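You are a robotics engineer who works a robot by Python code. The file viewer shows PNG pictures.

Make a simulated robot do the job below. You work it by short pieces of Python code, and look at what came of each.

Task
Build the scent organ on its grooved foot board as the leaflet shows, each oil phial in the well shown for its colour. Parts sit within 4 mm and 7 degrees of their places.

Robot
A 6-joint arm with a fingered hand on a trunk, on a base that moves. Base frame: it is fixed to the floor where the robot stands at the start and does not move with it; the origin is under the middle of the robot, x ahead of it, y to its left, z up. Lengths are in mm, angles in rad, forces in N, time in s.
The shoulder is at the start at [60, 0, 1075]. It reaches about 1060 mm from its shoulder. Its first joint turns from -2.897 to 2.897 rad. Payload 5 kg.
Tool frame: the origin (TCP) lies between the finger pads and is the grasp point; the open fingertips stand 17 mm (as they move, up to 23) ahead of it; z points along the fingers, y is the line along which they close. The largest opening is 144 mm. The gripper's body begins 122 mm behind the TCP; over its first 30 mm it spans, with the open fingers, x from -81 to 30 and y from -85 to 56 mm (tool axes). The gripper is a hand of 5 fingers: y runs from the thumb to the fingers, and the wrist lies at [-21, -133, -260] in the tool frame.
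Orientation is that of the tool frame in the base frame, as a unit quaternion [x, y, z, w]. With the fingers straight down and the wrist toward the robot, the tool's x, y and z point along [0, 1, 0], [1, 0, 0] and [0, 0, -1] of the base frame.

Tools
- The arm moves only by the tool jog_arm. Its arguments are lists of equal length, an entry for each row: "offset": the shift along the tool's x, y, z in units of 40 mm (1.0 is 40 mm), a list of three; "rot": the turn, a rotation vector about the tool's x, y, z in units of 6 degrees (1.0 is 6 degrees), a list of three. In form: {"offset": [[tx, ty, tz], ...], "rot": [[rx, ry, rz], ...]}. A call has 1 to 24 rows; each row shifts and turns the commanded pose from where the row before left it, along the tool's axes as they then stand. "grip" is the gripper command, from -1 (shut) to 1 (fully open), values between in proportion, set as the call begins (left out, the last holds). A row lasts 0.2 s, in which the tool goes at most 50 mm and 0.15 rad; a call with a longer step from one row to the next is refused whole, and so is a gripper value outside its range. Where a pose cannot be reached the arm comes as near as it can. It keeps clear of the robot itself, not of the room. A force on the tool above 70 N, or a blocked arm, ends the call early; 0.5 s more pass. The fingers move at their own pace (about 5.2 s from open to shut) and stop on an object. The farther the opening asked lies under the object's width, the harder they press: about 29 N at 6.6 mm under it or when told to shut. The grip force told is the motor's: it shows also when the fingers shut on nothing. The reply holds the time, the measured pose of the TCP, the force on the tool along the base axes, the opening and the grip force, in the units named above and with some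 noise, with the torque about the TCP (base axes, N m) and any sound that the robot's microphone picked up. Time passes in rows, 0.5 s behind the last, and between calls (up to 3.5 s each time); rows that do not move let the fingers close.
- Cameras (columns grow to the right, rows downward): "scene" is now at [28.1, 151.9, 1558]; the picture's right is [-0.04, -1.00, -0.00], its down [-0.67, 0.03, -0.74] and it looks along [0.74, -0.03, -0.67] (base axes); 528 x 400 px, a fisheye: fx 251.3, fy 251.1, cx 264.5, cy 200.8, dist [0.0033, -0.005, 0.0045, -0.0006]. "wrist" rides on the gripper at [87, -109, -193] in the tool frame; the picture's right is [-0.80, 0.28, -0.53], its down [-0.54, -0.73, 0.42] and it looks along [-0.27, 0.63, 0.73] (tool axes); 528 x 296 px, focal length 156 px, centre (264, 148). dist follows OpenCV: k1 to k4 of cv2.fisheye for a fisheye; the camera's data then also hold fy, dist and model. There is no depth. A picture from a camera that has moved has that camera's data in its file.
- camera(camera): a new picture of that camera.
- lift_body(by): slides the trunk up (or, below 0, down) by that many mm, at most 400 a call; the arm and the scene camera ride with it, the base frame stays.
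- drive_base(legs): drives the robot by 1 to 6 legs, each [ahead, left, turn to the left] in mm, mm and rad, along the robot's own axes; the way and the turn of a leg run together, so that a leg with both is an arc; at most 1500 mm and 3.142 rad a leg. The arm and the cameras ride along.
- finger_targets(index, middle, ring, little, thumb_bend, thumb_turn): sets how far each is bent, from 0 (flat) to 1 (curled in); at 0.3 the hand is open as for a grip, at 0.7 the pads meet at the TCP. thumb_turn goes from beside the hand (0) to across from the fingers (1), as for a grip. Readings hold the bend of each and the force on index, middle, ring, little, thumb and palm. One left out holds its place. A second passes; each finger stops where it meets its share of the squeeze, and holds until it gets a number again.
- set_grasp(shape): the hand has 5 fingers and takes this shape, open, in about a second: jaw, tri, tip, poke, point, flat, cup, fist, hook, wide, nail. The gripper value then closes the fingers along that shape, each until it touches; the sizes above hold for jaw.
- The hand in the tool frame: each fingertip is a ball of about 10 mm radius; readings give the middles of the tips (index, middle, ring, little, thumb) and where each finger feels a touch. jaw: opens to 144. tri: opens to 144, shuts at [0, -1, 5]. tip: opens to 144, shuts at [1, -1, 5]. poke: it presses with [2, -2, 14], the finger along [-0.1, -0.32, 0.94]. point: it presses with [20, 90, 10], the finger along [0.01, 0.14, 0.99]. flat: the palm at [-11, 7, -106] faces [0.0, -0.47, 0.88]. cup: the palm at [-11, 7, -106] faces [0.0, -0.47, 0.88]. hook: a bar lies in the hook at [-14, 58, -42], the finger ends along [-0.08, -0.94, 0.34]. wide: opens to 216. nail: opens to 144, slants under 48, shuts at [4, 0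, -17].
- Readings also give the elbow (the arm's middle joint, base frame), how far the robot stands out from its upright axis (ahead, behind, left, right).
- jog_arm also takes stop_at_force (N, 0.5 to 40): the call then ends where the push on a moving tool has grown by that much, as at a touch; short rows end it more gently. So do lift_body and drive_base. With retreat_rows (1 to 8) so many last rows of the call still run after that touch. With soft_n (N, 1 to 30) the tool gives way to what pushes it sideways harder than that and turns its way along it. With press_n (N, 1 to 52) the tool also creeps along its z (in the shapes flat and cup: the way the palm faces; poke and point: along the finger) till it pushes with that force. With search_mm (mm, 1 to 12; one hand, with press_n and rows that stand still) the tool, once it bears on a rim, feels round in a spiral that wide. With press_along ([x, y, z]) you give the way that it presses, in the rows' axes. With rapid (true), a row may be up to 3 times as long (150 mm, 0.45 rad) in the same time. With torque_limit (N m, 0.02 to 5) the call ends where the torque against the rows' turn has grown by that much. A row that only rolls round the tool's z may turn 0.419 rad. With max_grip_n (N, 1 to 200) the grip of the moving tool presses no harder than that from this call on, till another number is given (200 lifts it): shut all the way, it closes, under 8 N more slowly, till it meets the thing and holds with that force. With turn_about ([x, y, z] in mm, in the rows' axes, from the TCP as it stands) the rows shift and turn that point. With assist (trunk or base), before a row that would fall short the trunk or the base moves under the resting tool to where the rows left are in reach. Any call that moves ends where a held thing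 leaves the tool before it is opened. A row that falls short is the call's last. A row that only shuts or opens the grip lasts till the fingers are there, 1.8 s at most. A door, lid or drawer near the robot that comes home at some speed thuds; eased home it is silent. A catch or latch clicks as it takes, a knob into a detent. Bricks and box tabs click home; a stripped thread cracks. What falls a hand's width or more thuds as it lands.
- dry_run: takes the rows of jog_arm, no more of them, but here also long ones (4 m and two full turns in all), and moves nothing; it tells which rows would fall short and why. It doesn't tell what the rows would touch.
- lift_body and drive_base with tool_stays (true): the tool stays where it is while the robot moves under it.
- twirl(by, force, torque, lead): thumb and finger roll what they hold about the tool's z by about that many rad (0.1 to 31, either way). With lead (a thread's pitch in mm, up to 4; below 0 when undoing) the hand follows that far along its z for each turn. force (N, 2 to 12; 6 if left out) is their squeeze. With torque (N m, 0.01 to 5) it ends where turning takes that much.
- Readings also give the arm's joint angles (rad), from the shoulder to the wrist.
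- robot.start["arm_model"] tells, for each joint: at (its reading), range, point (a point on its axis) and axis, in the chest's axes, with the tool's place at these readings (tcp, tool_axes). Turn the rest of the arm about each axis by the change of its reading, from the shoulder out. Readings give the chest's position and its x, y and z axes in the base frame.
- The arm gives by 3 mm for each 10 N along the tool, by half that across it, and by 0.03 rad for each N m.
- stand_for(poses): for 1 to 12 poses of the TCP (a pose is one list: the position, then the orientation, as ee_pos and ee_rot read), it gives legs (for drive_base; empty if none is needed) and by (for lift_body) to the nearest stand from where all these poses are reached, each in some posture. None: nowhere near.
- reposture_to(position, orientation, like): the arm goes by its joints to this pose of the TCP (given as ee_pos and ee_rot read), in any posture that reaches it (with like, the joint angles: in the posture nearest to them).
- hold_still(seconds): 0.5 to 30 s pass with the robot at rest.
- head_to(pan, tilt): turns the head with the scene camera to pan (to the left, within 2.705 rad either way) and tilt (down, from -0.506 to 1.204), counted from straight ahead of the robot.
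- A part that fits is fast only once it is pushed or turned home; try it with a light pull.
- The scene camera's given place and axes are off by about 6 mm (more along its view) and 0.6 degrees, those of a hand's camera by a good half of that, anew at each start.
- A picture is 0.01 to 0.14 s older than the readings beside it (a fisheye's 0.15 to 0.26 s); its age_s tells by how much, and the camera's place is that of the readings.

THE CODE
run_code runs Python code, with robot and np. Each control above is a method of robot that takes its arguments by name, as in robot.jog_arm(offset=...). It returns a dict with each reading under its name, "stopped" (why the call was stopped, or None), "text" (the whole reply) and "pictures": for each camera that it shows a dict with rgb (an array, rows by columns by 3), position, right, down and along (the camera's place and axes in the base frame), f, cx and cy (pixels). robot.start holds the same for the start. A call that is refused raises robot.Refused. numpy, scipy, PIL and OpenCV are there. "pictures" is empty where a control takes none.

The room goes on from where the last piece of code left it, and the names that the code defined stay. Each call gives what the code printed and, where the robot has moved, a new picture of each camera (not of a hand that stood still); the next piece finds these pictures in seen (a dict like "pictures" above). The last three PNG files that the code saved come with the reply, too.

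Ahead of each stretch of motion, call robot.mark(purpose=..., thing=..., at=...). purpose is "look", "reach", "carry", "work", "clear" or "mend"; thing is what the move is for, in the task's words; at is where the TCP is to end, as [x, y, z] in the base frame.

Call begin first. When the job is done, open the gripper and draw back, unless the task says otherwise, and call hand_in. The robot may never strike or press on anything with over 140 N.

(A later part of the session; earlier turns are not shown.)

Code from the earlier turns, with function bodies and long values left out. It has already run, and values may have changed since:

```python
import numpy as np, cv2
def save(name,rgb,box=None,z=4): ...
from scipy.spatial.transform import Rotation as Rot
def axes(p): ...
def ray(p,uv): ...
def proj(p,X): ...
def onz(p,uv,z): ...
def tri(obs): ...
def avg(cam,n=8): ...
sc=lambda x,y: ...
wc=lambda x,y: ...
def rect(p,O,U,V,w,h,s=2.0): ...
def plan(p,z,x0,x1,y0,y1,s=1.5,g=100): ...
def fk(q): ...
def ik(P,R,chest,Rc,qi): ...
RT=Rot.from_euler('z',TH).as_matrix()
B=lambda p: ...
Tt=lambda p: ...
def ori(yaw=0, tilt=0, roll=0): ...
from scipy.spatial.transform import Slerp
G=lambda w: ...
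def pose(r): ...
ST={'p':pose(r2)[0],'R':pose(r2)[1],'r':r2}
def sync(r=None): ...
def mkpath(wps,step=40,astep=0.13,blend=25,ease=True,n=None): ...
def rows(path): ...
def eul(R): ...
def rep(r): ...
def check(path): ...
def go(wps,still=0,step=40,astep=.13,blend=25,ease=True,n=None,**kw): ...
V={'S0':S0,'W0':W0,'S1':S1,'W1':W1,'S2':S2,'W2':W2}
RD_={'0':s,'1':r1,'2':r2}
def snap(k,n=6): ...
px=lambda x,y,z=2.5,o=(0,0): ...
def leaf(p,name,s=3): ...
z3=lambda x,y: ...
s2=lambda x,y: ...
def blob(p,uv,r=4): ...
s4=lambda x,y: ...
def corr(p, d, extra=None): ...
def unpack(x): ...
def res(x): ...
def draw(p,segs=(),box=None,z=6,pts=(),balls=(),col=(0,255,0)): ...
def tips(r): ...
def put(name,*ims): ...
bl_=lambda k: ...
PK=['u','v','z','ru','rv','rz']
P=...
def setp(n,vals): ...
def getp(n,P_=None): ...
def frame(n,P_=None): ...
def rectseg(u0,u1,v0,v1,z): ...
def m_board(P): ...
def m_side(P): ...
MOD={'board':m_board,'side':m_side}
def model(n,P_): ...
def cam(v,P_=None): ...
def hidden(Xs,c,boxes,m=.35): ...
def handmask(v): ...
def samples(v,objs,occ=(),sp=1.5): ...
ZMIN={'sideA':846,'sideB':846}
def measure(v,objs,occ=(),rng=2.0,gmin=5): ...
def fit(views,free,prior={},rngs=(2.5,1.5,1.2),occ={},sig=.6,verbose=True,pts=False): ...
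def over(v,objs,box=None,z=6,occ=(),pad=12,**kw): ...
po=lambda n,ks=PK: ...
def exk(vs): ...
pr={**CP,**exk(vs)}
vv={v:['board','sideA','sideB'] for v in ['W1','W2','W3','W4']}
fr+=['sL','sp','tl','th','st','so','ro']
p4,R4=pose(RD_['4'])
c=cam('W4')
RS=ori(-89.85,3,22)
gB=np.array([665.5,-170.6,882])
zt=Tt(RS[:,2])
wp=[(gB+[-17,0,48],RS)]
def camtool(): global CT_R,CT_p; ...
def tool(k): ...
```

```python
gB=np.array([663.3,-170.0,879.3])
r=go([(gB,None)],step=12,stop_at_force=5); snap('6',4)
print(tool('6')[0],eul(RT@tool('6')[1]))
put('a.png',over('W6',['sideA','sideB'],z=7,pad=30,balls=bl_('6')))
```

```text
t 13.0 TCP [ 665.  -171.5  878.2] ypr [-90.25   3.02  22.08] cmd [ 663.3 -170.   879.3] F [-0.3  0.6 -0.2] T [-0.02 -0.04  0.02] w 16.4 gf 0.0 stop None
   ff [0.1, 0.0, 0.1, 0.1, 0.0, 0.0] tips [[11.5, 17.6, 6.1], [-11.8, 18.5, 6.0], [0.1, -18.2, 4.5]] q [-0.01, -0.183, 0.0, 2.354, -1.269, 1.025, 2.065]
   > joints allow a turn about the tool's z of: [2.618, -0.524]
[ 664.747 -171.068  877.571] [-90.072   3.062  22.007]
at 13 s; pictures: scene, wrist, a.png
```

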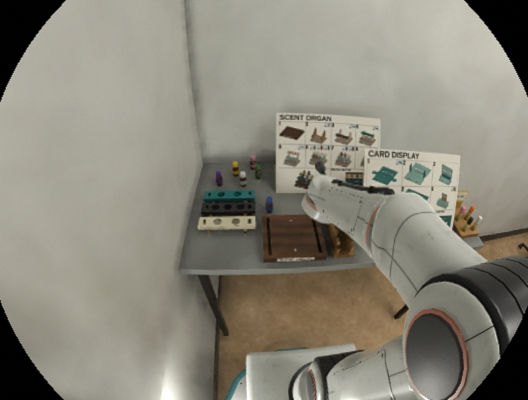

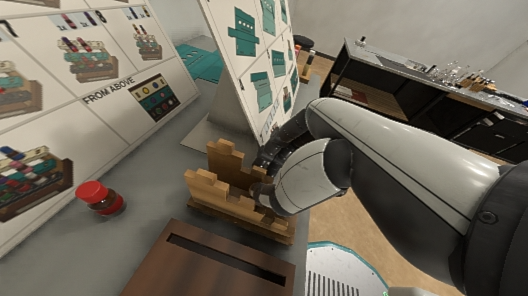

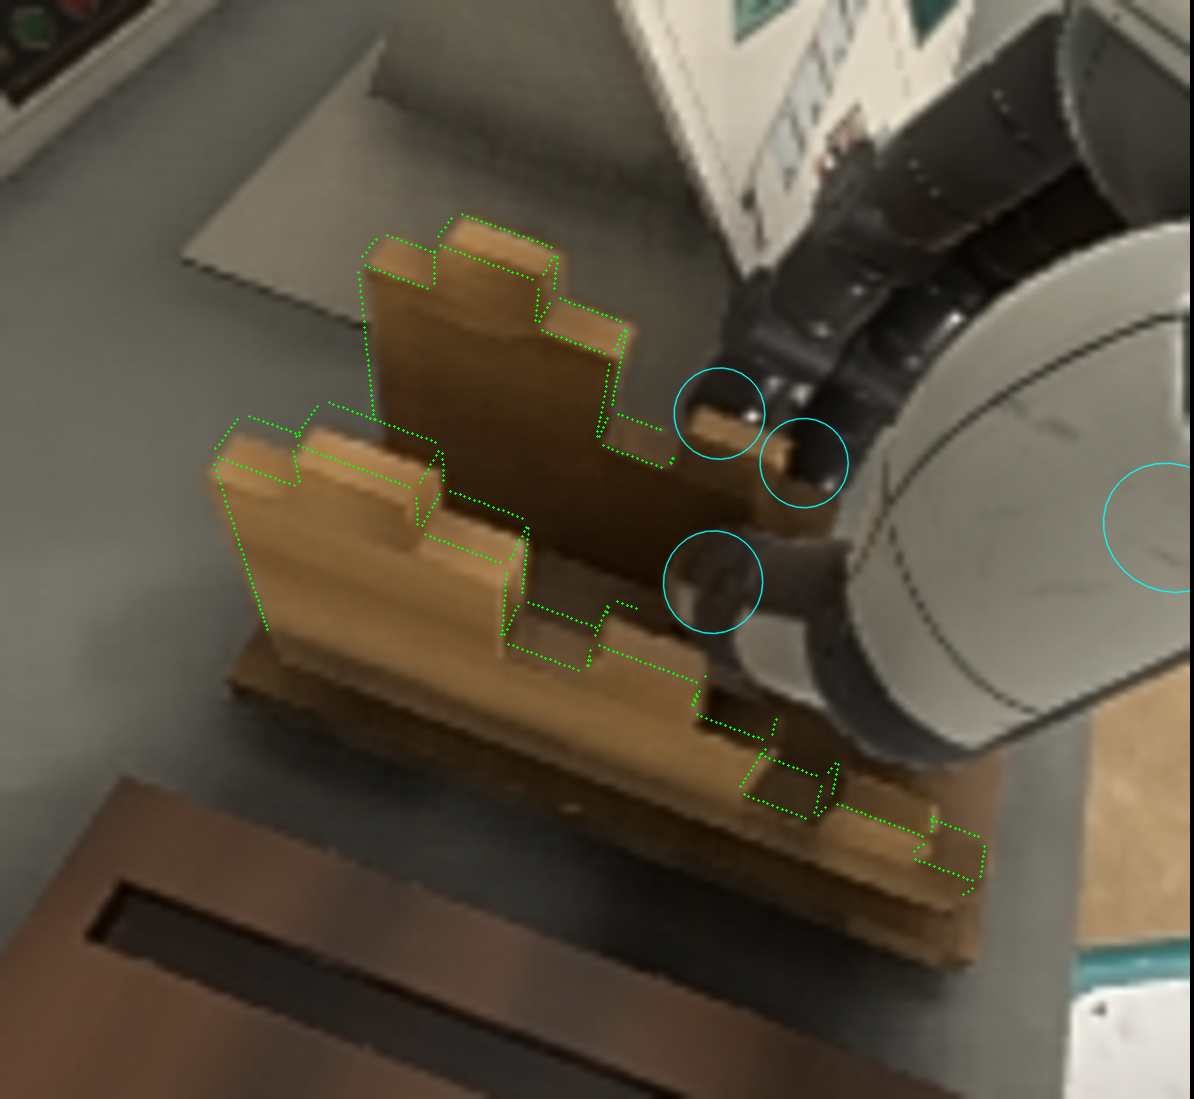

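```python
r=go([],still=2,grip=-1,max_grip_n=20); snap('7',4)
print(tool('7')[0],eul(RT@tool('7')[1]))
put('a.png',over('W7',['sideA','sideB','board'],box=(150,108,320,265),z=7,balls=bl_('7')))
```

```text
t 15.3 TCP [ 664.8 -171.9  878.6] ypr [-90.25   3.02  22.08] cmd [ 663.3 -170.   879.3] F [ 0.4  1.2 -0.2] T [ 0.05 -0.06 -0.03] w 4.2 gf 20.2 stop None
   ff [9.7, 8.0, 0.0, 0.0, 18.5, 0.0] tips [[11.6, 11.5, 6.0], [-11.7, 11.5, 5.3], [-0.3, -14.3, 4.4]] q [-0.009, -0.185, 0.0, 2.356, -1.269, 1.023, 2.063]
   > mean force: [0.16, 0.3, -0.01]
   > touch: [[11.9, 3.8, 4.2], [-11.3, 2.5, 3.6], -, -, [0.3, -5.8, 5.8]]
   > joints allow a turn about the tool's z of: [2.618, -0.524]
[ 665.563 -170.549  878.745] [-90.043   3.051  22.023]
at 15 s; pictures: scene, wrist, a.png
```

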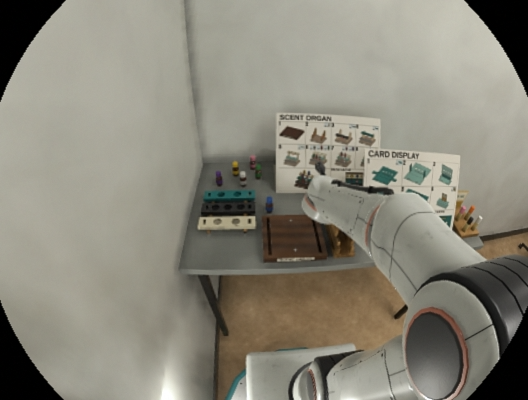

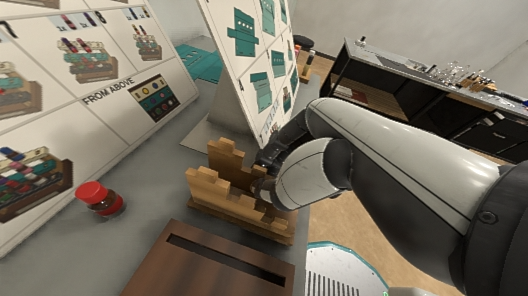

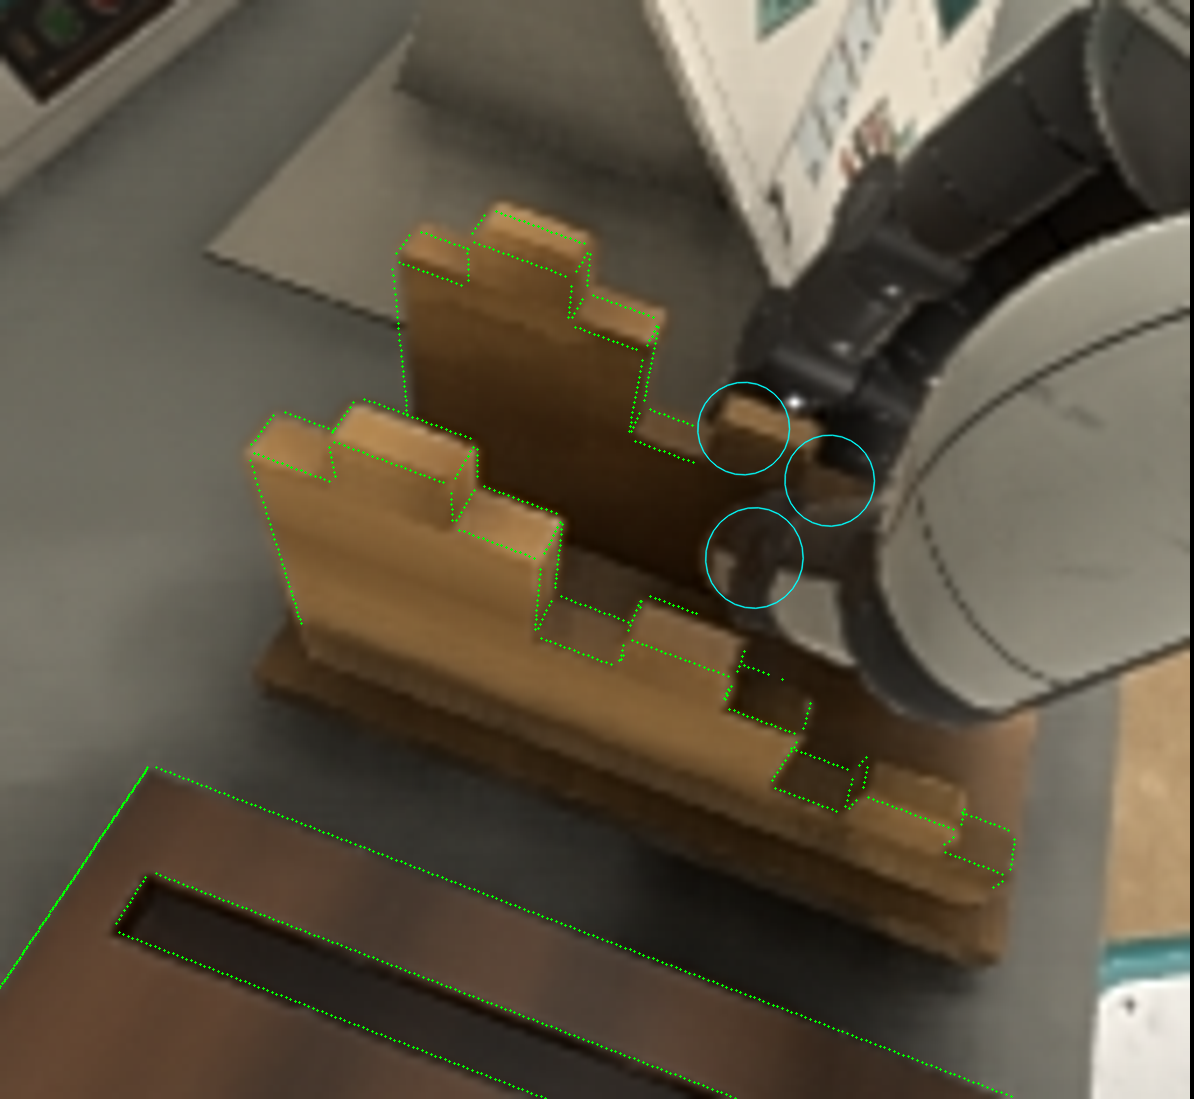

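```python
def mkpath(wps,step=40,astep=0.13,blend=25,ease=True,n=None):
    P_=[ST['p']]+[B(p) for p,_ in wps]; Rs=[ST['R']]
    for _,R in wps: Rs.append(Rs[-1] if R is None else R)
    P_=np.array(P_); rot=Rot.from_matrix(np.array(Rs))
    L=[max(np.linalg.norm(P_[i+1]-P_[i])/step,(rot[i].inv()*rot[i+1]).magnitude()/astep,1e-3) for i in range(len(wps))]
    t=np.r_[0,np.cumsum(L)]; sl=Slerp(t,rot)
    lin=lambda x: np.array([np.interp(x,t,P_[:,k]) for k in range(3)])
    def pos(x):
        for i in range(1,len(t)-1):
            h=min(blend/step,L[i-1]/2,L[i]/2)
            if abs(x-t[i])<h:
                a=(x-t[i]+h)/(2*h); return (1-a)**2*lin(t[i]-h)+2*a*(1-a)*P_[i]+a*a*lin(t[i]+h)
        return lin(x)
    a,b=([.5],[.5]) if ease is True else (([],[]) if not ease else ease)
    k=max(int(np.ceil(t[-1]-sum(a)-sum(b)-1e-6)),0 if a else 1); w=np.array(list(a)+[1]*k+list(b),float)
    xs=np.minimum(np.cumsum(w)/w.sum()*t[-1],t[-1])
    return [(pos(x),sl(x).as_matrix()) for x in xs]
SOFT=([.12,.25,.5,.75],[.6,.3])
def exk(vs): return {'%s:e%d'%(v,i):(0,[.6,.6,.6,.7,.7,.7][i]) for v in vs for i in range(6)}
robot.mark(purpose="carry",thing="first stepped side",at=B([664,79.5,886]).round().tolist())
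r=go([([663.3,-170,1008],None),([663.3,-85,1003],None),([663.3,78,945],None),([663.3,78,912],None)],ease=SOFT,still=1); snap('8')
def inhand(n,k):
    o,R=frame(n); p,Rt=tool(k); return Rt.T@(o-p),Rt.T@R
def place(n,k,h):
    p,Rt=tool(k); setp(n,np.r_[p+Rt@h[0],Rot.from_matrix(Rt@h[1]).as_euler('xyz',degrees=True)])
pA0=getp('sideA'); pB0=getp('sideB')
def near(n,s=(3,3,3,3,3,3)): return {n+'.'+k:(P[n+'.'+k],x) for k,x in zip(PK,s)}
p_={**exk(['W7']),**near('sideB',(1,1,.3,4,.3,1)),**near('sideA',(1,1,.1,.2,.1,1))}
fit({'W7':['board','sideA','sideB']},list(p_),p_)
hB=inhand('sideB','7'); place('sideB','8',hB); ZMIN['sideB']=0
print(tool('8')[0],getp('sideB'))
put('a.png',over('W8',['sideB'],z=7,pad=30,balls=bl_('8')))
put('b.png',draw(cam('S8'),box=(225,170,345,275),z=8))
```

```text
t 18.5 TCP [663.2  77.  910.4] ypr [-90.17   3.26  21.95] cmd [663.3  78.  912. ] F [-0.4  0.4 -0.8] T [ 0.02 -0.01  0.02] w 4.2 gf 20.5 stop None
   ff [9.3, 9.2, 0.0, 0.1, 18.4, 0.1] tips [[11.6, 11.5, 6.0], [-11.7, 11.5, 5.3], [-0.3, -14.3, 4.4]] q [-0.642, 0.003, 0.0, 2.077, -1.271, 1.618, 2.154]
   > touch: [[12.0, 3.3, 4.8], [-12.4, 3.0, 4.3], -, -, [-0.3, -6.1, 4.1]]
   > joints allow a turn about the tool's z of: [1.745, -1.396]
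{'W7/board': (387, 0.09), 'W7/sideA': (164, 0.18), 'W7/sideB': (91, 0.15)}
sideB.u=673.01(0.37) sideB.v=-170.48(0.73) sideB.z=827.03(0.29) sideB.ru=2.04(0.61) sideB.rv=-0.00(0.26) sideB.rz=-0.03(0.52) sideA.u=673.31(0.19) sideA.v=-126.50(0.22) sideA.z=827.00(0.10) sideA.ru=0.36(0.17) sideA.rv=-0.01(0.09) sideA.rz=0.31(0.17)
[663.686  76.141 911.263] [671.17   76.01  859.548   1.838  -0.04   -0.186]
at 19 s; pictures: scene, wrist, a.png, b.png
```

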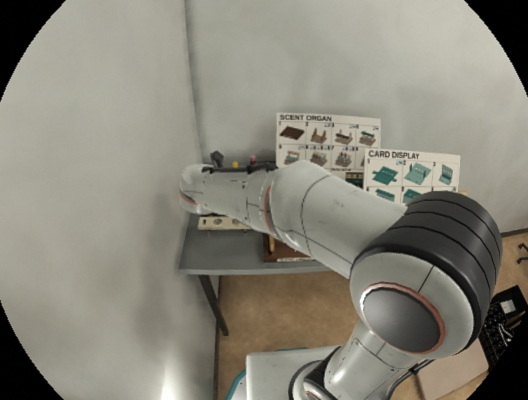

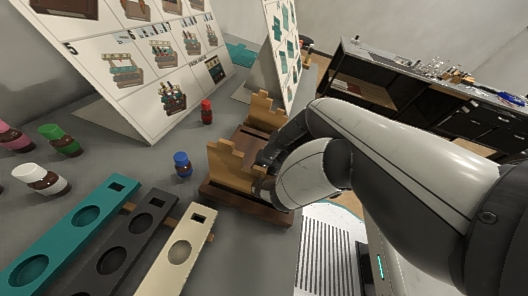

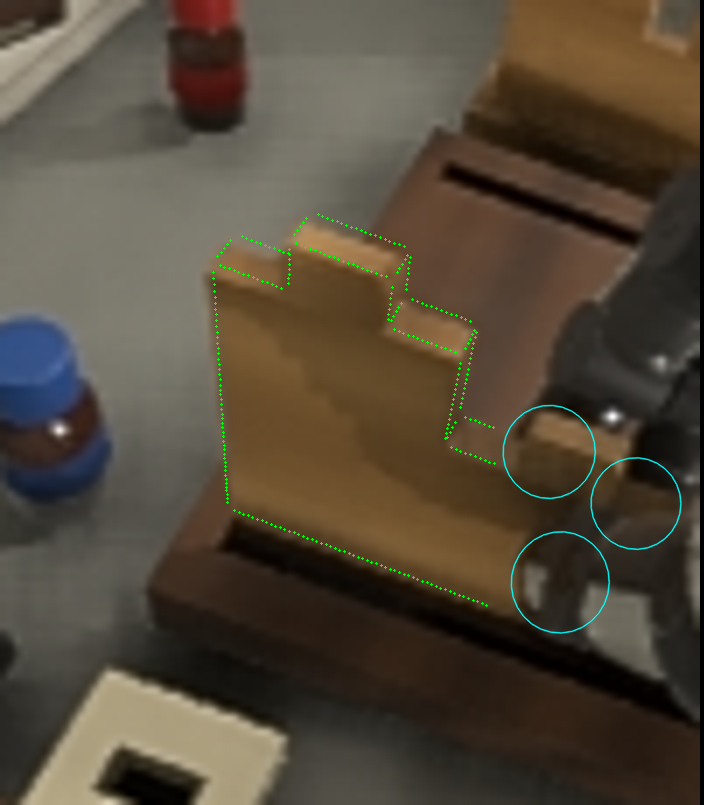

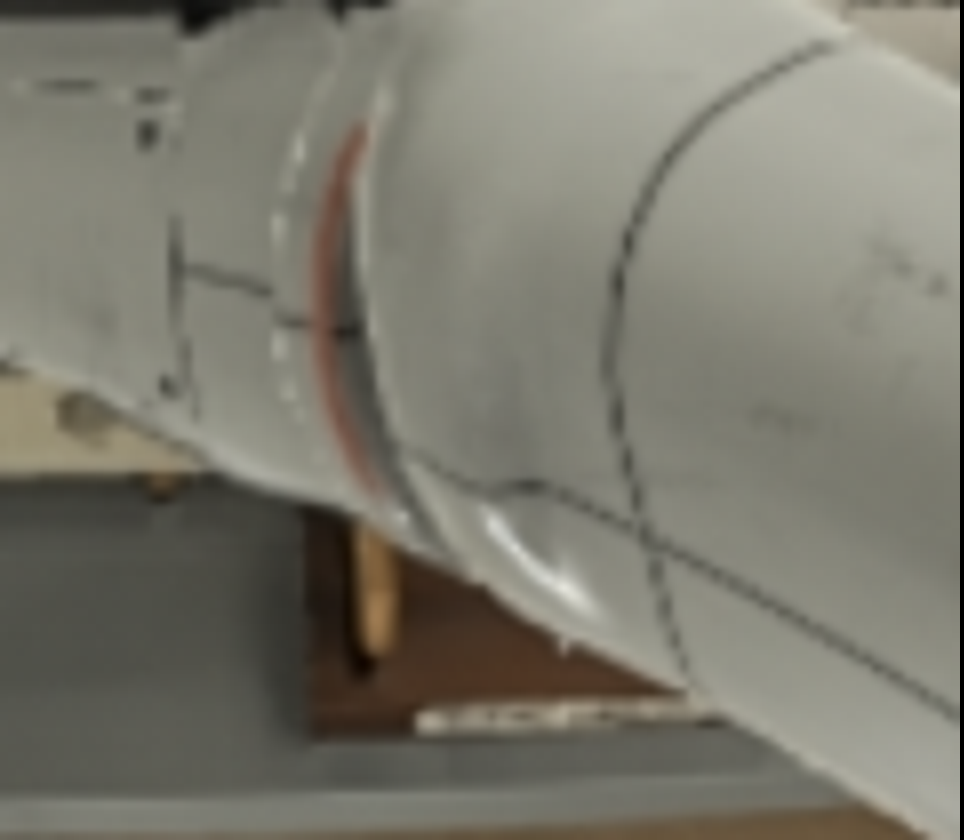

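```python
P['sb']=0.
def m_side(P):
    L,p,tl,th,t=P['sL'],P['sp'],P['tl'],P['th'],P['st']/2; b0=P['sb']; pr=[(-L/2,b0)]; bx=[]
    e=[-L/2,-p/2+P['ro'],p/2+P['ro'],L/2]
    for i in range(3):
        h=P['h1']+i*P['dh']; c=(i-1)*p+P['so']
        pr+=[(e[i],h),(c-tl/2,h),(c-tl/2,h+th),(c+tl/2,h+th),(c+tl/2,h),(e[i+1],h)]
        bx+=[((e[i],-t,b0),(L/2,t,h)),((c-tl/2,-t,b0),(c+tl/2,t,h+th))]
    pr.append((L/2,b0)); S=[]
    for i,a in enumerate(pr):
        b=pr[(i+1)%len(pr)]
        S+=[((a[0],t,a[1]),(b[0],t,b[1])),((a[0],-t,a[1]),(b[0],-t,b[1])),((a[0],t,a[1]),(a[0],-t,a[1]))]
    return S,bx
MOD['side']=m_side
_hm=handmask; ONLY={}
def handmask(v):
    if v in ONLY:
        m=np.ones(V[v]['rgb'].shape[:2],np.uint8)
        for poly in ONLY[v]: cv2.fillPoly(m,[np.array(poly,np.int32)],0)
        return m
    return _hm(v)
ONLY['S8']=[[(225,232),(262,235),(275,239),(288,247),(312,258),(335,266),(335,280),(225,280)]]
p_={**exk(['W8','S8']),**near('sideB',(1.5,3,1.0,4,2,2)),'sb':(0,4)}
fit({'W8':['board','sideB'],'S8':['board','sideB']},list(p_),p_,rngs=(2,1.5,1.2,1.2))
print(getp('board'),[round(P['W8:e%d'%i],2) for i in range(6)])
put('a.png',over('W8',['sideB','board'],z=7,pad=10))
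put('b.png',over('S8',['sideB','board'],z=14,pad=6))
```

```text
{'W8/board': (166, 0.1), 'W8/sideB': (122, 0.14), 'S8/board': (56, 0.17), 'S8/sideB': (23, 0.46)}
sideB.u=670.91(0.60) sideB.v=76.32(0.64) sideB.z=859.36(0.80) sideB.ru=0.76(0.64) sideB.rv=0.88(0.44) sideB.rz=0.43(0.33) sb=-3.27(1.74)
[673.491   4.351 842.621   0.      0.     -0.037] [np.float64(0.61), np.float64(0.83), np.float64(-0.4), np.float64(0.47), np.float64(-0.22), np.float64(0.18)]
at 19 s; pictures: a.png, b.png
```

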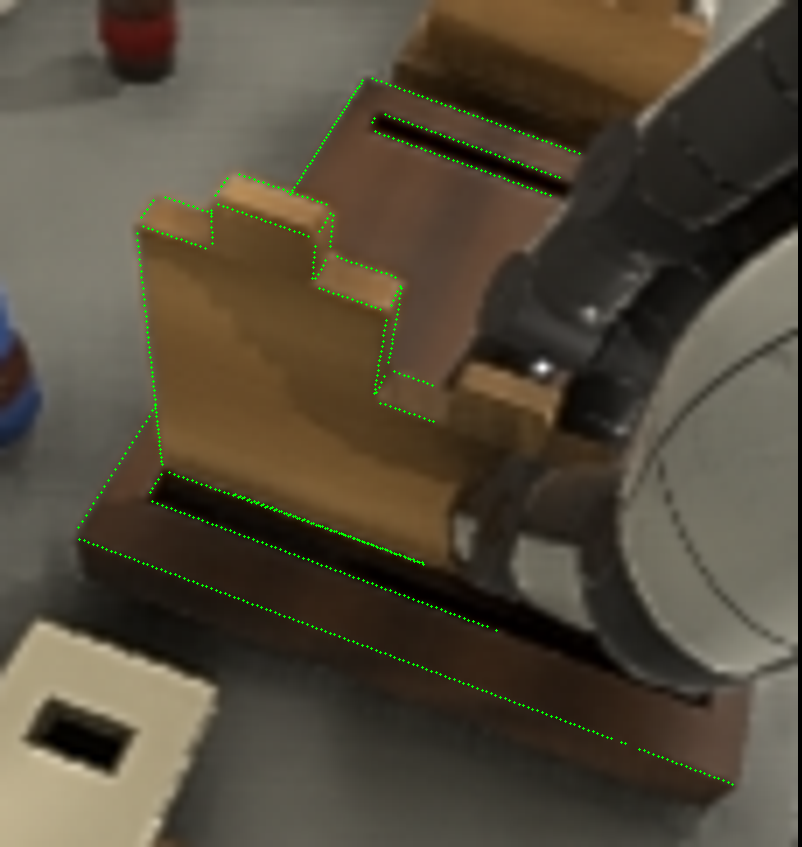

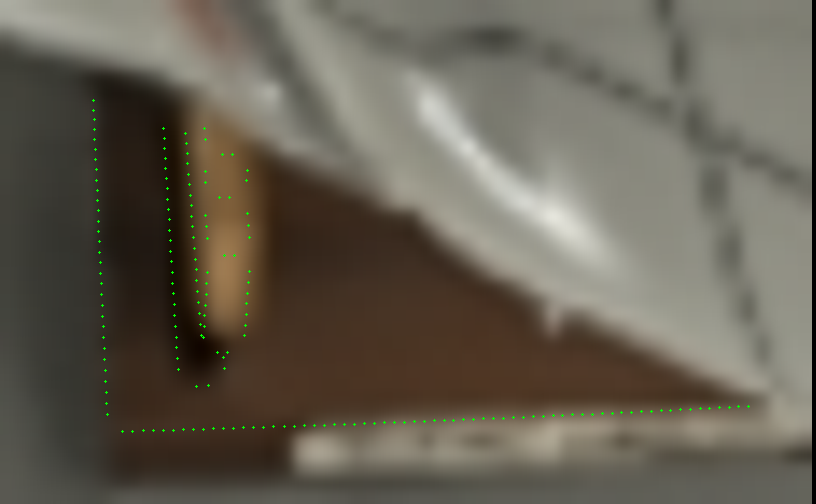

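```python
def aim(n,tgt,k=1.0):
    o,R=frame(n); Rt=Rot.from_euler('xyz',tgt[3:],degrees=True).as_matrix()
    D=Rot.from_rotvec(k*Rot.from_matrix(Rt@R.T).as_rotvec()).as_matrix()
    return (np.array(tgt[:3])+D@(Tt(ST['p'])-o),RT@D@RT.T@ST['R'])
def ctool(k):
    # tool pose from the fitted camera (per-view correction included)
    c=cam('W'+k); c0=corr(V['W'+k],np.array([P['W%d_'%i] for i in range(9)])); p,R=tool(k)
    D=RT.T@axes(c)@axes(c0).T@RT
    return Tt(c['position'])+D@(p-Tt(c0['position'])),D@R
def inhand(n,k):
    o,R=frame(n); p,Rt=ctool(k); return Rt.T@(o-p),Rt.T@R
def place(n,k,h):
    p,Rt=ctool(k); setp(n,np.r_[p+Rt@h[0],Rot.from_matrix(Rt@h[1]).as_euler('xyz',degrees=True)])
hB=inhand('sideB','8')
r=go([aim('sideB',[673.5,79.45,848.5,0,0,-.04],.8)],step=8,still=1); snap('9')
place('sideB','9',hB); ONLY['S9']=ONLY['S8']
p_=exk(['W9','S9']); fit({'W9':['board'],'S9':['board']},list(p_),p_,occ=['sideB'],verbose=False); place('sideB','9',hB); print(getp('sideB'))
p_={**exk(['W9','S9']),**near('sideB',(1,1,.5,1,1,1))}
fit({'W9':['board','sideB'],'S9':['board','sideB']},list(p_),p_,rngs=(1.5,1.2))
put('a.png',over('W9',['sideB','board'],z=7,pad=10))
put('b.png',over('S9',['sideB','board'],z=14,pad=6))
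```

```text
t 19.6 TCP [667.1  79.4 900.5] ypr [-90.05   3.79  22.37] cmd [665.3  81.7 901. ] F [-0.3 -0.2 -0.9] T [ 0.03  0.07 -0.02] w 4.2 gf 19.7 stop None
   ff [9.2, 9.2, 0.1, 0.1, 18.6, 0.0] tips [[11.6, 11.5, 6.0], [-11.7, 11.5, 5.3], [-0.3, -14.3, 4.4]] q [-0.651, 0.03, 0.0, 2.082, -1.278, 1.6, 2.192]
   > touch: [[11.5, 4.1, 5.2], [-12.1, 2.0, 4.3], -, -, [-0.5, -5.9, 3.8]]
   > joints allow a turn about the tool's z of: [1.745, -1.222]
[674.584  78.928 847.147   0.151   0.603   0.505]
{'W9/board': (142, 0.12), 'W9/sideB': (123, 0.13), 'S9/board': (54, 0.18), 'S9/sideB': (30, 0.26)}
sideB.u=674.56(0.44) sideB.v=79.29(0.32) sideB.z=847.29(0.45) sideB.ru=0.16(0.22) sideB.rv=0.69(0.32) sideB.rz=0.24(0.29)
at 20 s; pictures: scene, wrist, a.png, b.png
```

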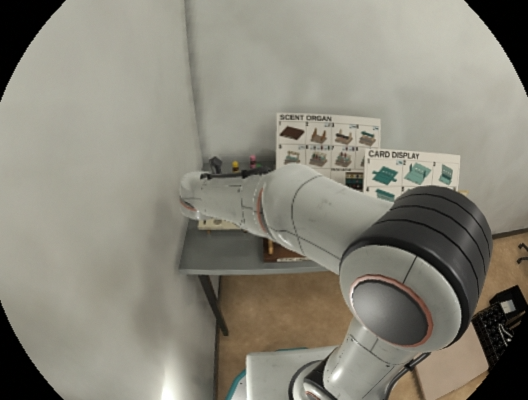

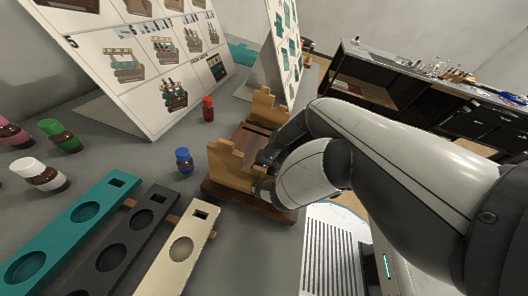

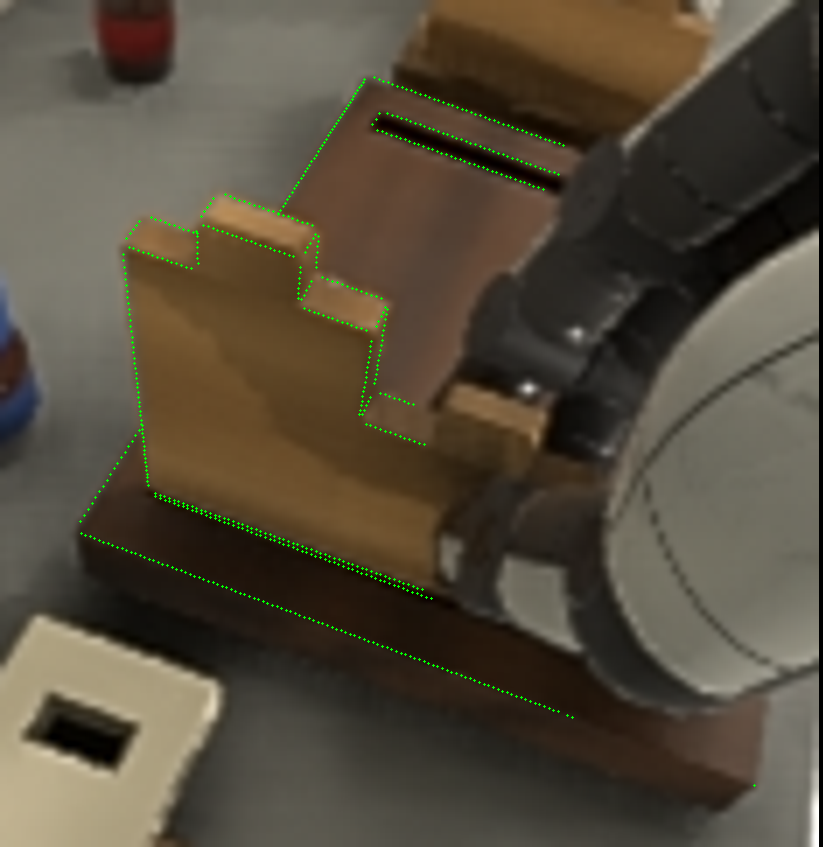

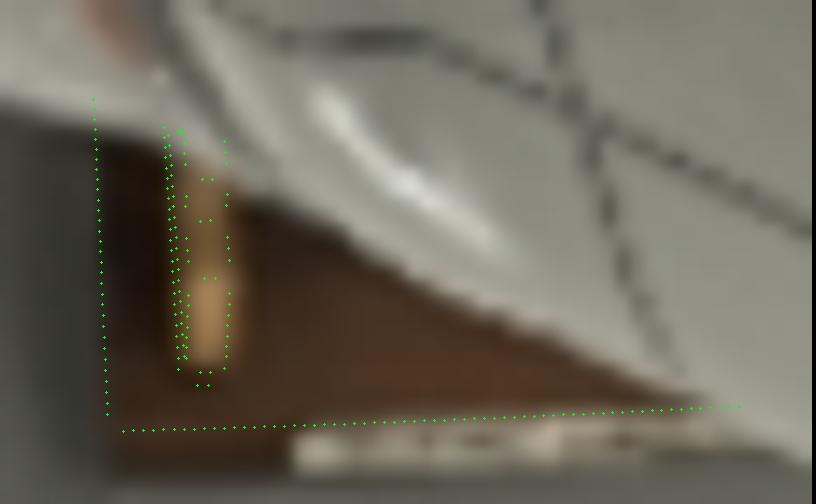

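```python
a=aim('sideB',[673.6,79.45,847.0,0,0,-.04],.7)
r=go([a,(a[0]+[0,0,-17],None)],step=2.5,blend=0,ease=([.4,.6],[]),stop_at_force=4); snap('10',4)
def relocate(k,n,h,objs=('board',),s=(1,1,.5,1,1,1),scene=False):
    vs_=['W'+k]+(['S'+k] if scene else [])
    place(n,k,h); p_=exk(vs_); fit({v:list(objs) for v in vs_},list(p_),p_,occ=[n],verbose=False,rngs=(1.8,1.2)); place(n,k,h); print('pred',getp(n))
    p_={**exk(vs_),**near(n,s)}; fit({v:list(objs)+[n] for v in vs_},list(p_),p_,rngs=(2,1.5,1.2))
ZMIN['sideB']=846
relocate('10','sideB',hB)
put('a.png',over('W10',['sideB','board'],z=7,pad=10))
```

```text
t 21.4 TCP [665.8  81.4 894. ] ypr [-90.75   3.73  23.21] cmd [663.9  82.  883.6] F [ 1.4 -1.2  1.6] T [ 0.02  0.05 -0.03] w 4.1 gf 20.0 stop stopped in row 7: the force on the tool changed by as much as was asked; the commanded pose now lies on the row's line, as far along as the tool got
   ff [9.3, 9.9, 0.1, 0.0, 18.6, 0.0] tips [[11.6, 11.5, 6.0], [-11.7, 11.5, 5.3], [-0.3, -14.3, 4.4]] q [-0.661, 0.038, 0.0, 2.091, -1.281, 1.597, 2.227]
   > touch: [[12.0, 3.9, 5.0], [-11.7, 3.2, 4.1], -, -, [-0.5, -4.6, 4.5]]
   > joints allow a turn about the tool's z of: [1.745, -1.222]
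   > stopped in row 7: the force on the tool changed by as much as was asked; the commanded pose now lies on the row's line, as far along as the tool got
pred [673.532  80.978 843.455   0.139  -0.209   0.103]
{'W10/board': (117, 0.1), 'W10/sideB': (93, 0.17)}
sideB.u=673.11(0.51) sideB.v=80.73(0.70) sideB.z=843.41(0.46) sideB.ru=-0.25(0.54) sideB.rv=0.43(0.39) sideB.rz=0.27(0.46)
at 21 s; pictures: scene, wrist, a.png
```

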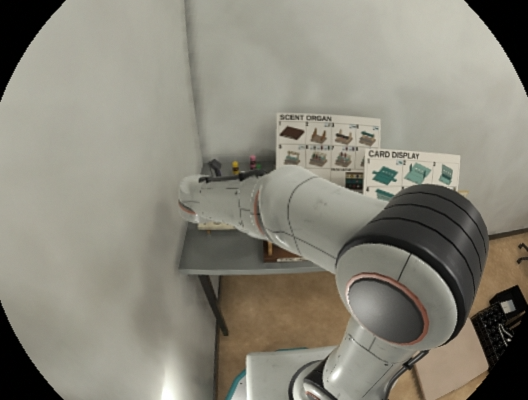

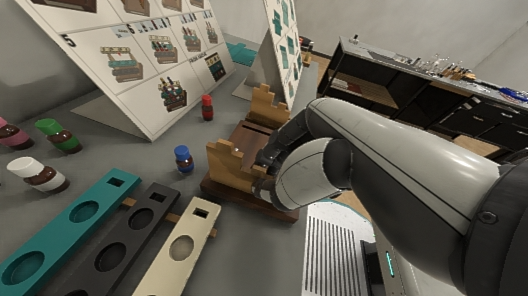

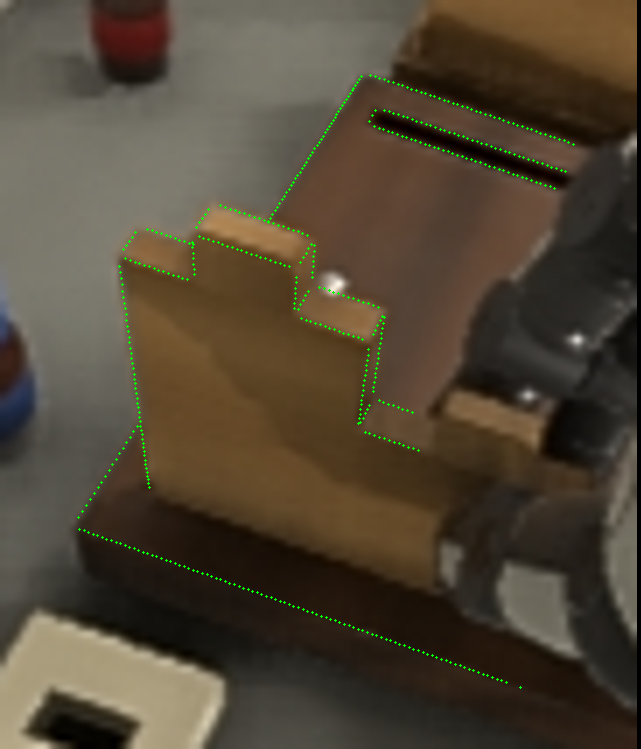

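```python
def go(wps,still=0,step=40,astep=.13,blend=25,ease=True,n=None,**kw):
    path=mkpath(wps,step,astep,blend,ease,n) if wps else []
    off,ro=rows(path); off+=[[0,0,0]]*still; ro+=[[0,0,0]]*still
    assert len(off)<=24,len(off)
    p0=ST['p']; r=robot.jog_arm(offset=off,rot=ro,**kw); ST['r']=r
    if path: ST['p'],ST['R']=path[-1]
    st=r['stopped'] or ''
    if "row's line" in st and path:
        i=min(int(st.split('row ')[1].split(':')[0])-1,len(path)-1); a=path[i-1][0] if i else p0; d=path[i][0]-a; d/=np.linalg.norm(d)
        ST['p']=a+d*((np.array(r['ee_pos'])-a)@d); ST['R']=path[i][1]
    elif st or 'press_n' in kw or 'soft_n' in kw: sync(r)
    rep(r)
    return r
def rep(r):
    p,R=pose(r)
    print('t',r['clock'],'TCP',Tt(p).round(1),'ypr',eul(R).round(2),'cmd',Tt(ST['p']).round(1),eul(ST['R']).round(2),'F',Tt(r['force']).round(1),'T',Tt(r['wrist_torque']).round(2),'w',r['width'],'gf',r['grip_force'])
    print('   ff',r['finger forces'],'tips',[r['fingertips'][i] for i in (0,1,4)],'q',r['joint angles'])
    known=('clock','ee_pos','ee_rot','force','wrist_torque','width','grip_force','shape','bend','finger forces','fingertips','joint','elbow','trunk travel','robot x','stands out','chest','head pan')
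    for l in r['text'].split('\n'):
        if not l.startswith(known): print('   >',l[:150])
ST['p']=B([a[0][0],a[0][1],894]); ST['R']=a[1]
c=Tt(ST['p'])
r=go([(c+[0,-1.8,1.2],None),(c+[0,-1.8,-15],None)],step=2.5,blend=0,ease=([.4,.5,.5,.6],[]),stop_at_force=4); snap('11',4)
relocate('11','sideB',hB)
put('a.png',over('W11',['sideB','board'],z=7,pad=10))
```

```text
t 23.2 TCP [665.6  80.6 892.7] ypr [-90.75   3.73  23.21] cmd [663.9  80.2 892.7] [-90.49   3.72  23.19] F [1.2 0.5 1.1] T [ 0.01 -0.01 -0.01] w 3.9 gf 19.7
   ff [10.7, 8.0, 0.0, 0.0, 19.1, 0.0] tips [[14.2, 10.5, 5.9], [-12.6, 10.9, 5.1], [1.1, -14.3, 3.5]] q [-0.658, 0.04, 0.0, 2.094, -1.279, 1.59, 2.232]
   > touch: [[14.2, 3.7, 5.4], [-12.9, 2.7, 5.0], -, -, [0.5, -5.1, 3.6]]
   > stopped in row 6: the force on the tool changed by as much as was asked; the commanded pose now lies on the row's line, as far along as the tool got
pred [673.732  79.56  841.183   0.168  -0.069  -0.084]
{'W11/board': (144, 0.13), 'W11/sideB': (86, 0.16)}
sideB.u=673.78(0.52) sideB.v=79.32(0.72) sideB.z=841.22(0.46) sideB.ru=0.14(0.55) sideB.rv=1.52(0.42) sideB.rz=0.04(0.48)
at 23 s; pictures: scene, wrist, a.png
```

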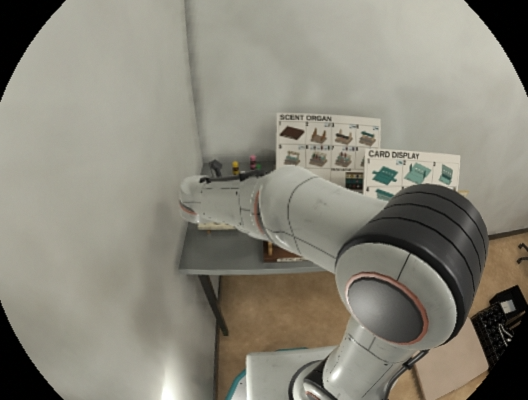

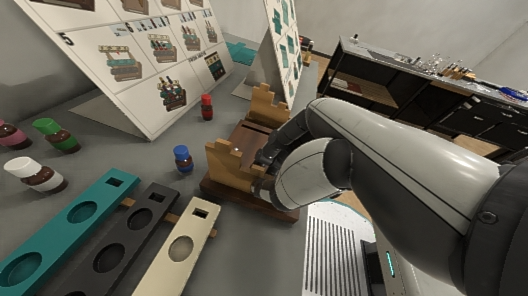

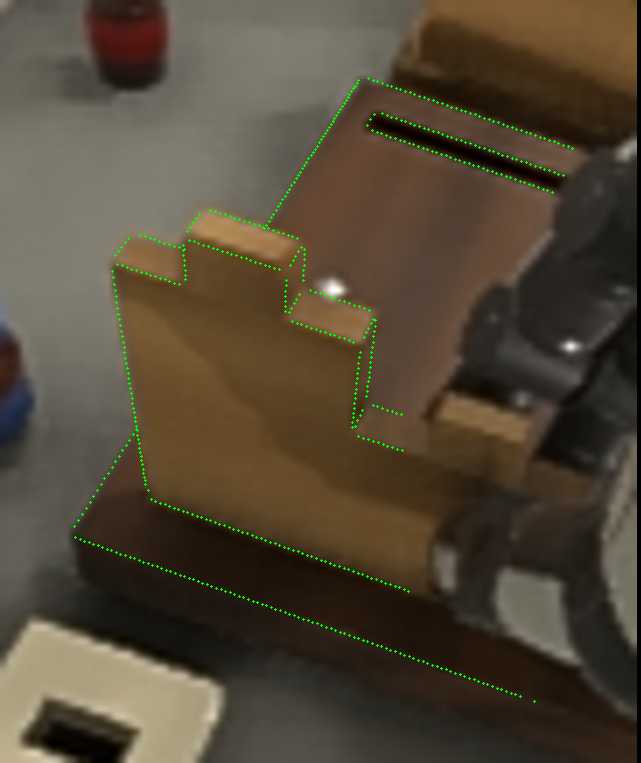

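```python
V['S11']=avg('scene',12); V['W11']=avg('wrist',10)
def gam(im,g=.6): return (255*(im/255.)**g).astype(np.uint8)
put('a.png',*[gam(draw(cam(v),box=(258,236,282,264),z=14)) for v in ('S2','S9','S10','S11')])
put('b.png',gam(draw(cam('W11'),box=(195,165,310,235),z=11),.5))
put('c.png',*[gam(draw(cam(v),box=(275,200,305,230),z=14),.5) for v in ('W9','W10','W11')])
for v in ('S2','S9','S10','S11'): print(V[v]['position'],V[v]['along'],V[v]['right'])
```

```text
[ 155.5  152.9 1432.5] [ 0.733  0.103 -0.673] [ 0.139 -0.99  -0.   ]
[ 155.6  154.5 1432.4] [ 0.733  0.102 -0.673] [ 0.139 -0.99   0.001]
[ 155.7  154.4 1432.4] [ 0.733  0.102 -0.673] [ 0.139 -0.99   0.001]
[ 155.7  154.5 1432.3] [ 0.733  0.102 -0.673] [ 0.139 -0.99   0.001]
at 23 s; pictures: a.png, b.png, c.png
```

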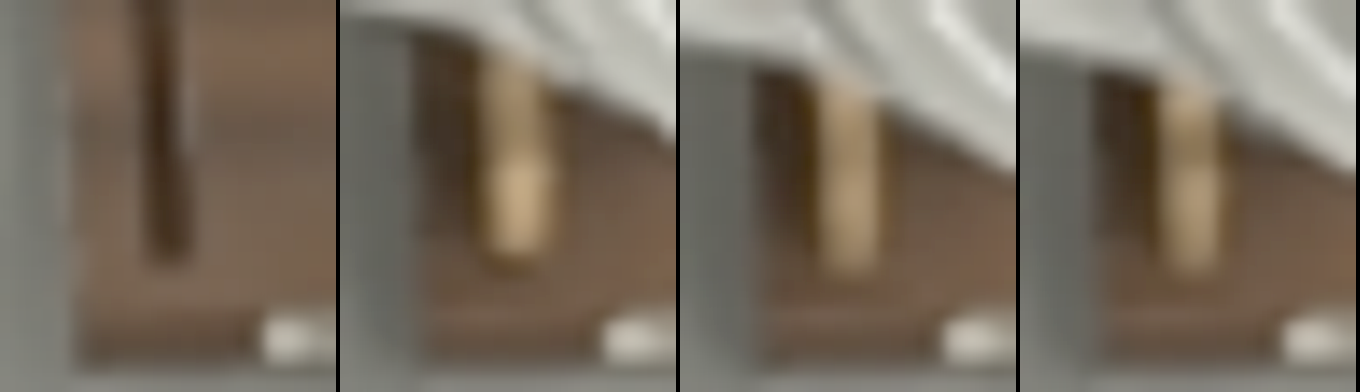

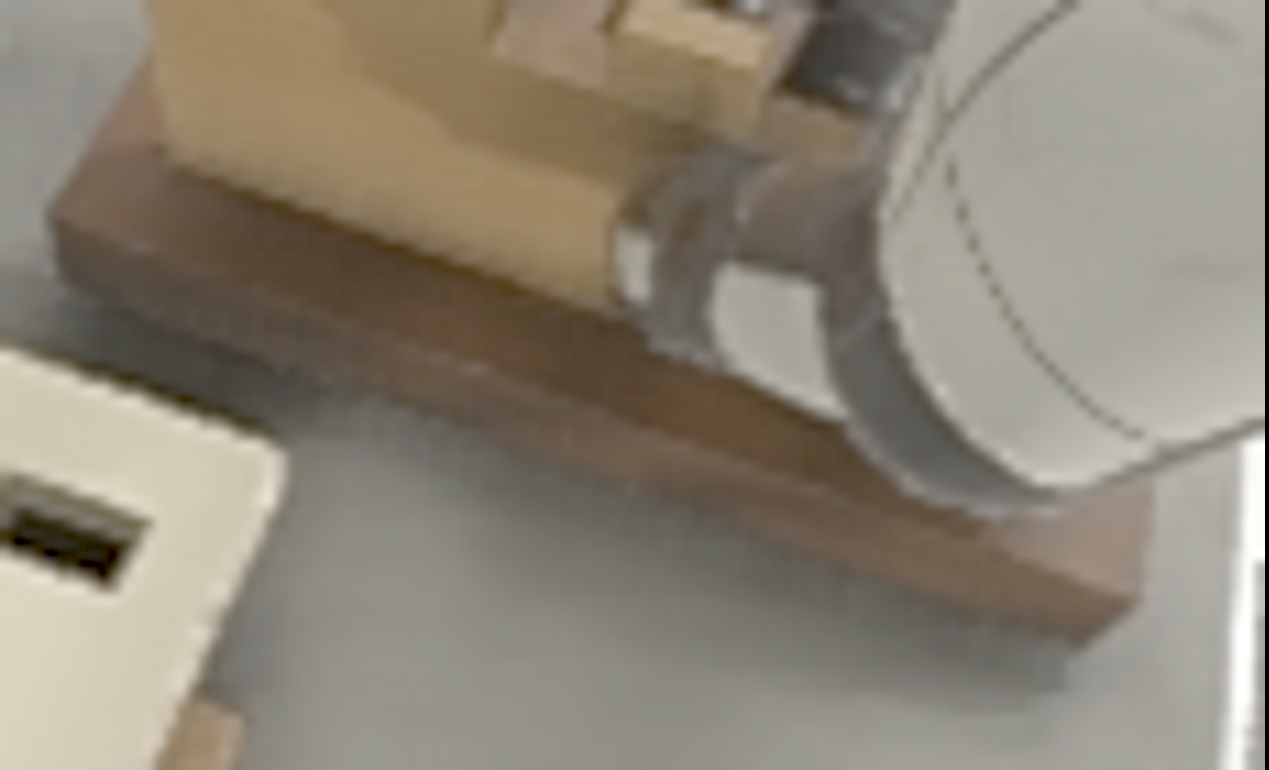

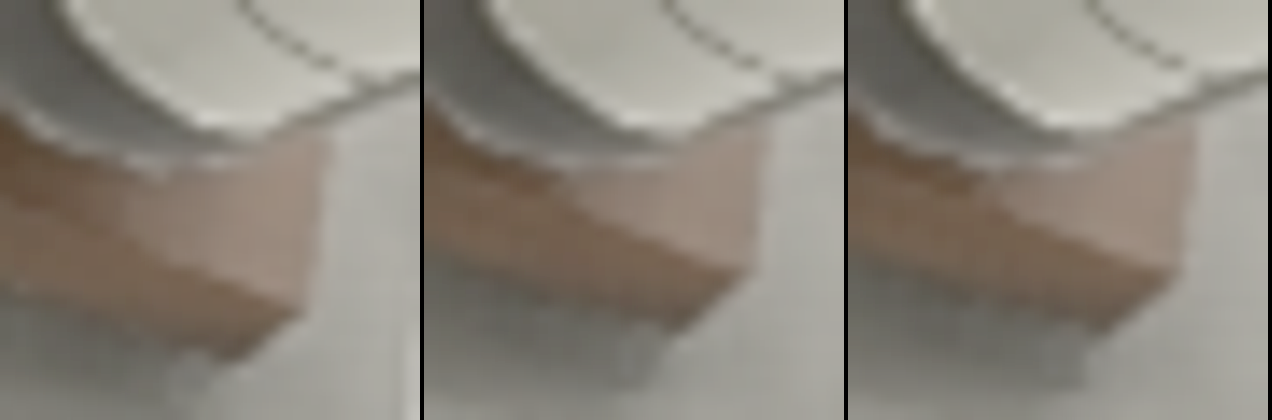

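```python
c=Tt(ST['p']); R2=Rot.from_euler('z',.5,degrees=True).as_matrix()@ST['R']
r=go([(c+[.8,-.8,1.5],R2),(c+[.8,-.8,-14],None)],step=2.5,blend=0,ease=([.4,.45,.4,.5,.6],[]),stop_at_force=5); snap('12',4)
relocate('12','sideB',hB,s=(1,1,.5,1,2,1))
put('a.png',over('W12',['sideB','board'],z=7,pad=10),gam(draw(cam('S12'),box=(258,236,282,264),z=14)))
```

```text
t 25.7 TCP [664.9  79.7 885.2] ypr [-90.41   3.79  23.19] cmd [664.7  79.4 885.2] [-89.99   3.72  23.19] F [-0.3  0.7  0.2] T [ 0.01 -0.05 -0.03] w 3.4 gf 20.3
   ff [10.6, 8.0, 0.0, 0.0, 19.5, 0.0] tips [[12.0, 11.1, 6.3], [-12.9, 11.0, 6.3], [0.0, -12.6, 4.5]] q [-0.656, 0.044, 0.0, 2.108, -1.276, 1.564, 2.251]
   > touch: [[13.0, 3.5, 5.6], [-12.7, 3.1, 4.8], -, -, [0.1, -5.6, 5.1]]
   > stopped in row 10: the force on the tool changed by as much as was asked; the commanded pose now lies on the row's line, as far along as the tool got
pred [674.009  78.123 833.734   0.281  -0.131   0.307]
{'W12/board': (138, 0.11), 'W12/sideB': (97, 0.14)}
sideB.u=674.61(0.55) sideB.v=78.22(0.70) sideB.z=833.88(0.46) sideB.ru=1.21(0.57) sideB.rv=-0.37(0.42) sideB.rz=0.42(0.48)
at 26 s; pictures: scene, wrist, a.png
```

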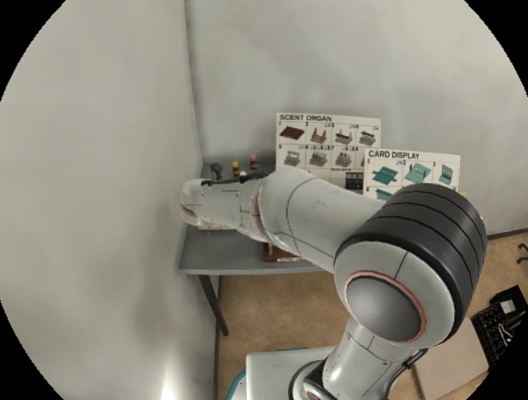

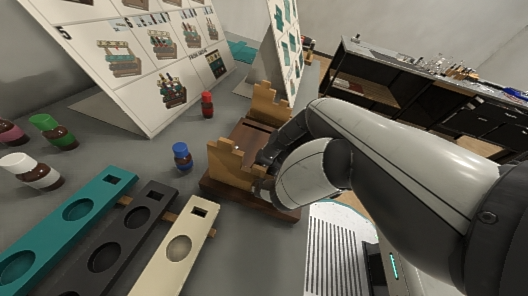

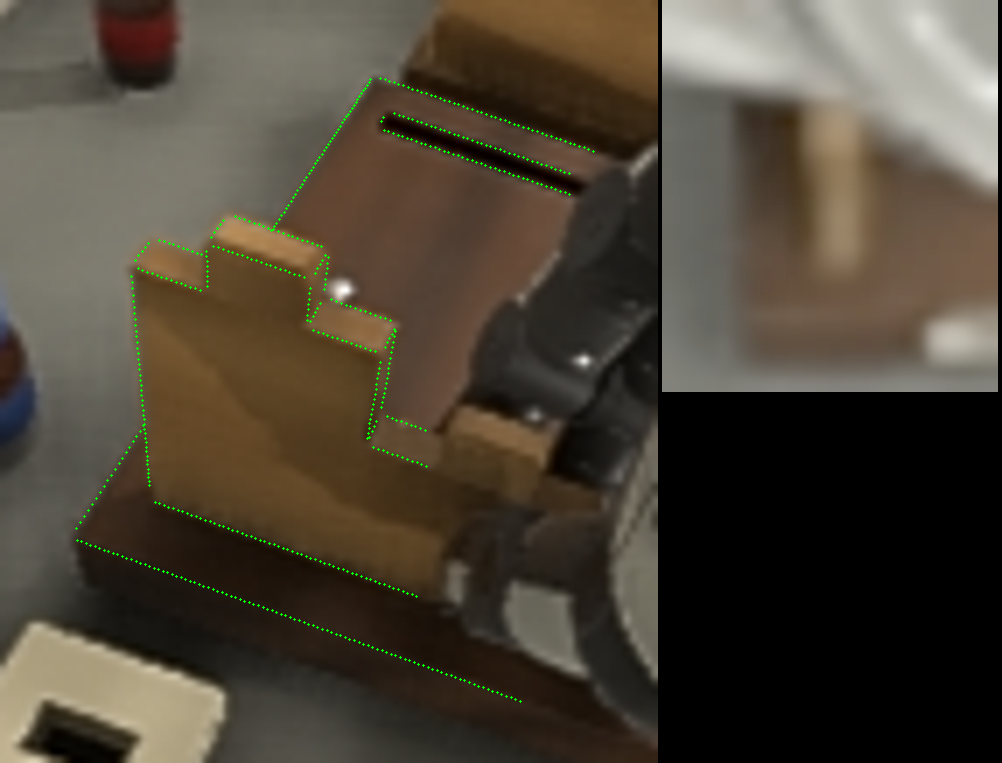

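```python
robot.mark(purpose="clear",thing="first stepped side",at=B([654,79,945]).round().tolist())
r=go([],still=1,grip=G(22))
assert r['width']>15
robot.mark(purpose="reach",thing="second stepped side",at=B([665,-126.5,879]).round().tolist())
r=go([([652,79.4,950],None),([652,-126.3,948],RS),([663.5,-126.3,879.3],None)],ease=([.3,.6],[.6,.4,.2]),still=1,blend=22); snap('13')
p_={**exk(['W13']),**near('sideA',(1,1,.1,.2,.1,1))}
fit({'W13':['board','sideA']},list(p_),p_,occ=['sideB'])
print(ctool('13')[0])
put('a.png',over('W13',['sideA','sideB','board'],z=5,pad=10,balls=bl_('13')))
```

```text
t 27.4 TCP [664.9  79.5 885.1] ypr [-90.41   3.79  23.19] cmd [664.7  79.4 885.2] [-89.99   3.72  23.19] F [ 0.1 -0.4 -0.4] T [ 0.01 -0.   -0.01] w 20.9 gf 0.1
   ff [0.1, 0.0, 0.1, 0.0, 0.1, 0.1] tips [[12.9, 20.7, 5.5], [-13.2, 21.1, 5.9], [-0.8, -22.8, 4.3]] q [-0.654, 0.045, 0.0, 2.108, -1.278, 1.564, 2.25]
   > mean force: [-0.34, 0.28, 0.09]
t 30.1 TCP [ 664.7 -127.5  880.4] ypr [-90.08   3.38  21.82] cmd [ 663.5 -126.3  879.3] [-89.85   3.    22.  ] F [-0.2 -0.7  0.1] T [ 0.02 -0.02 -0.01] w 20.9 gf 0.1
   ff [0.0, 0.1, 0.0, 0.0, 0.0, 0.0] tips [[12.9, 20.7, 5.5], [-13.2, 21.1, 5.9], [-0.8, -22.8, 4.3]] q [-0.14, -0.175, 0.0, 2.346, -1.276, 1.138, 2.103]
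{'W13/board': (408, 0.07), 'W13/sideA': (110, 0.27)}
sideA.u=673.21(0.22) sideA.v=-126.93(0.43) sideA.z=827.00(0.10) sideA.ru=0.37(0.19) sideA.rv=-0.01(0.10) sideA.rz=0.85(0.42)
[ 665.009 -127.455  879.166]
at 30 s; pictures: scene, wrist, a.png
```

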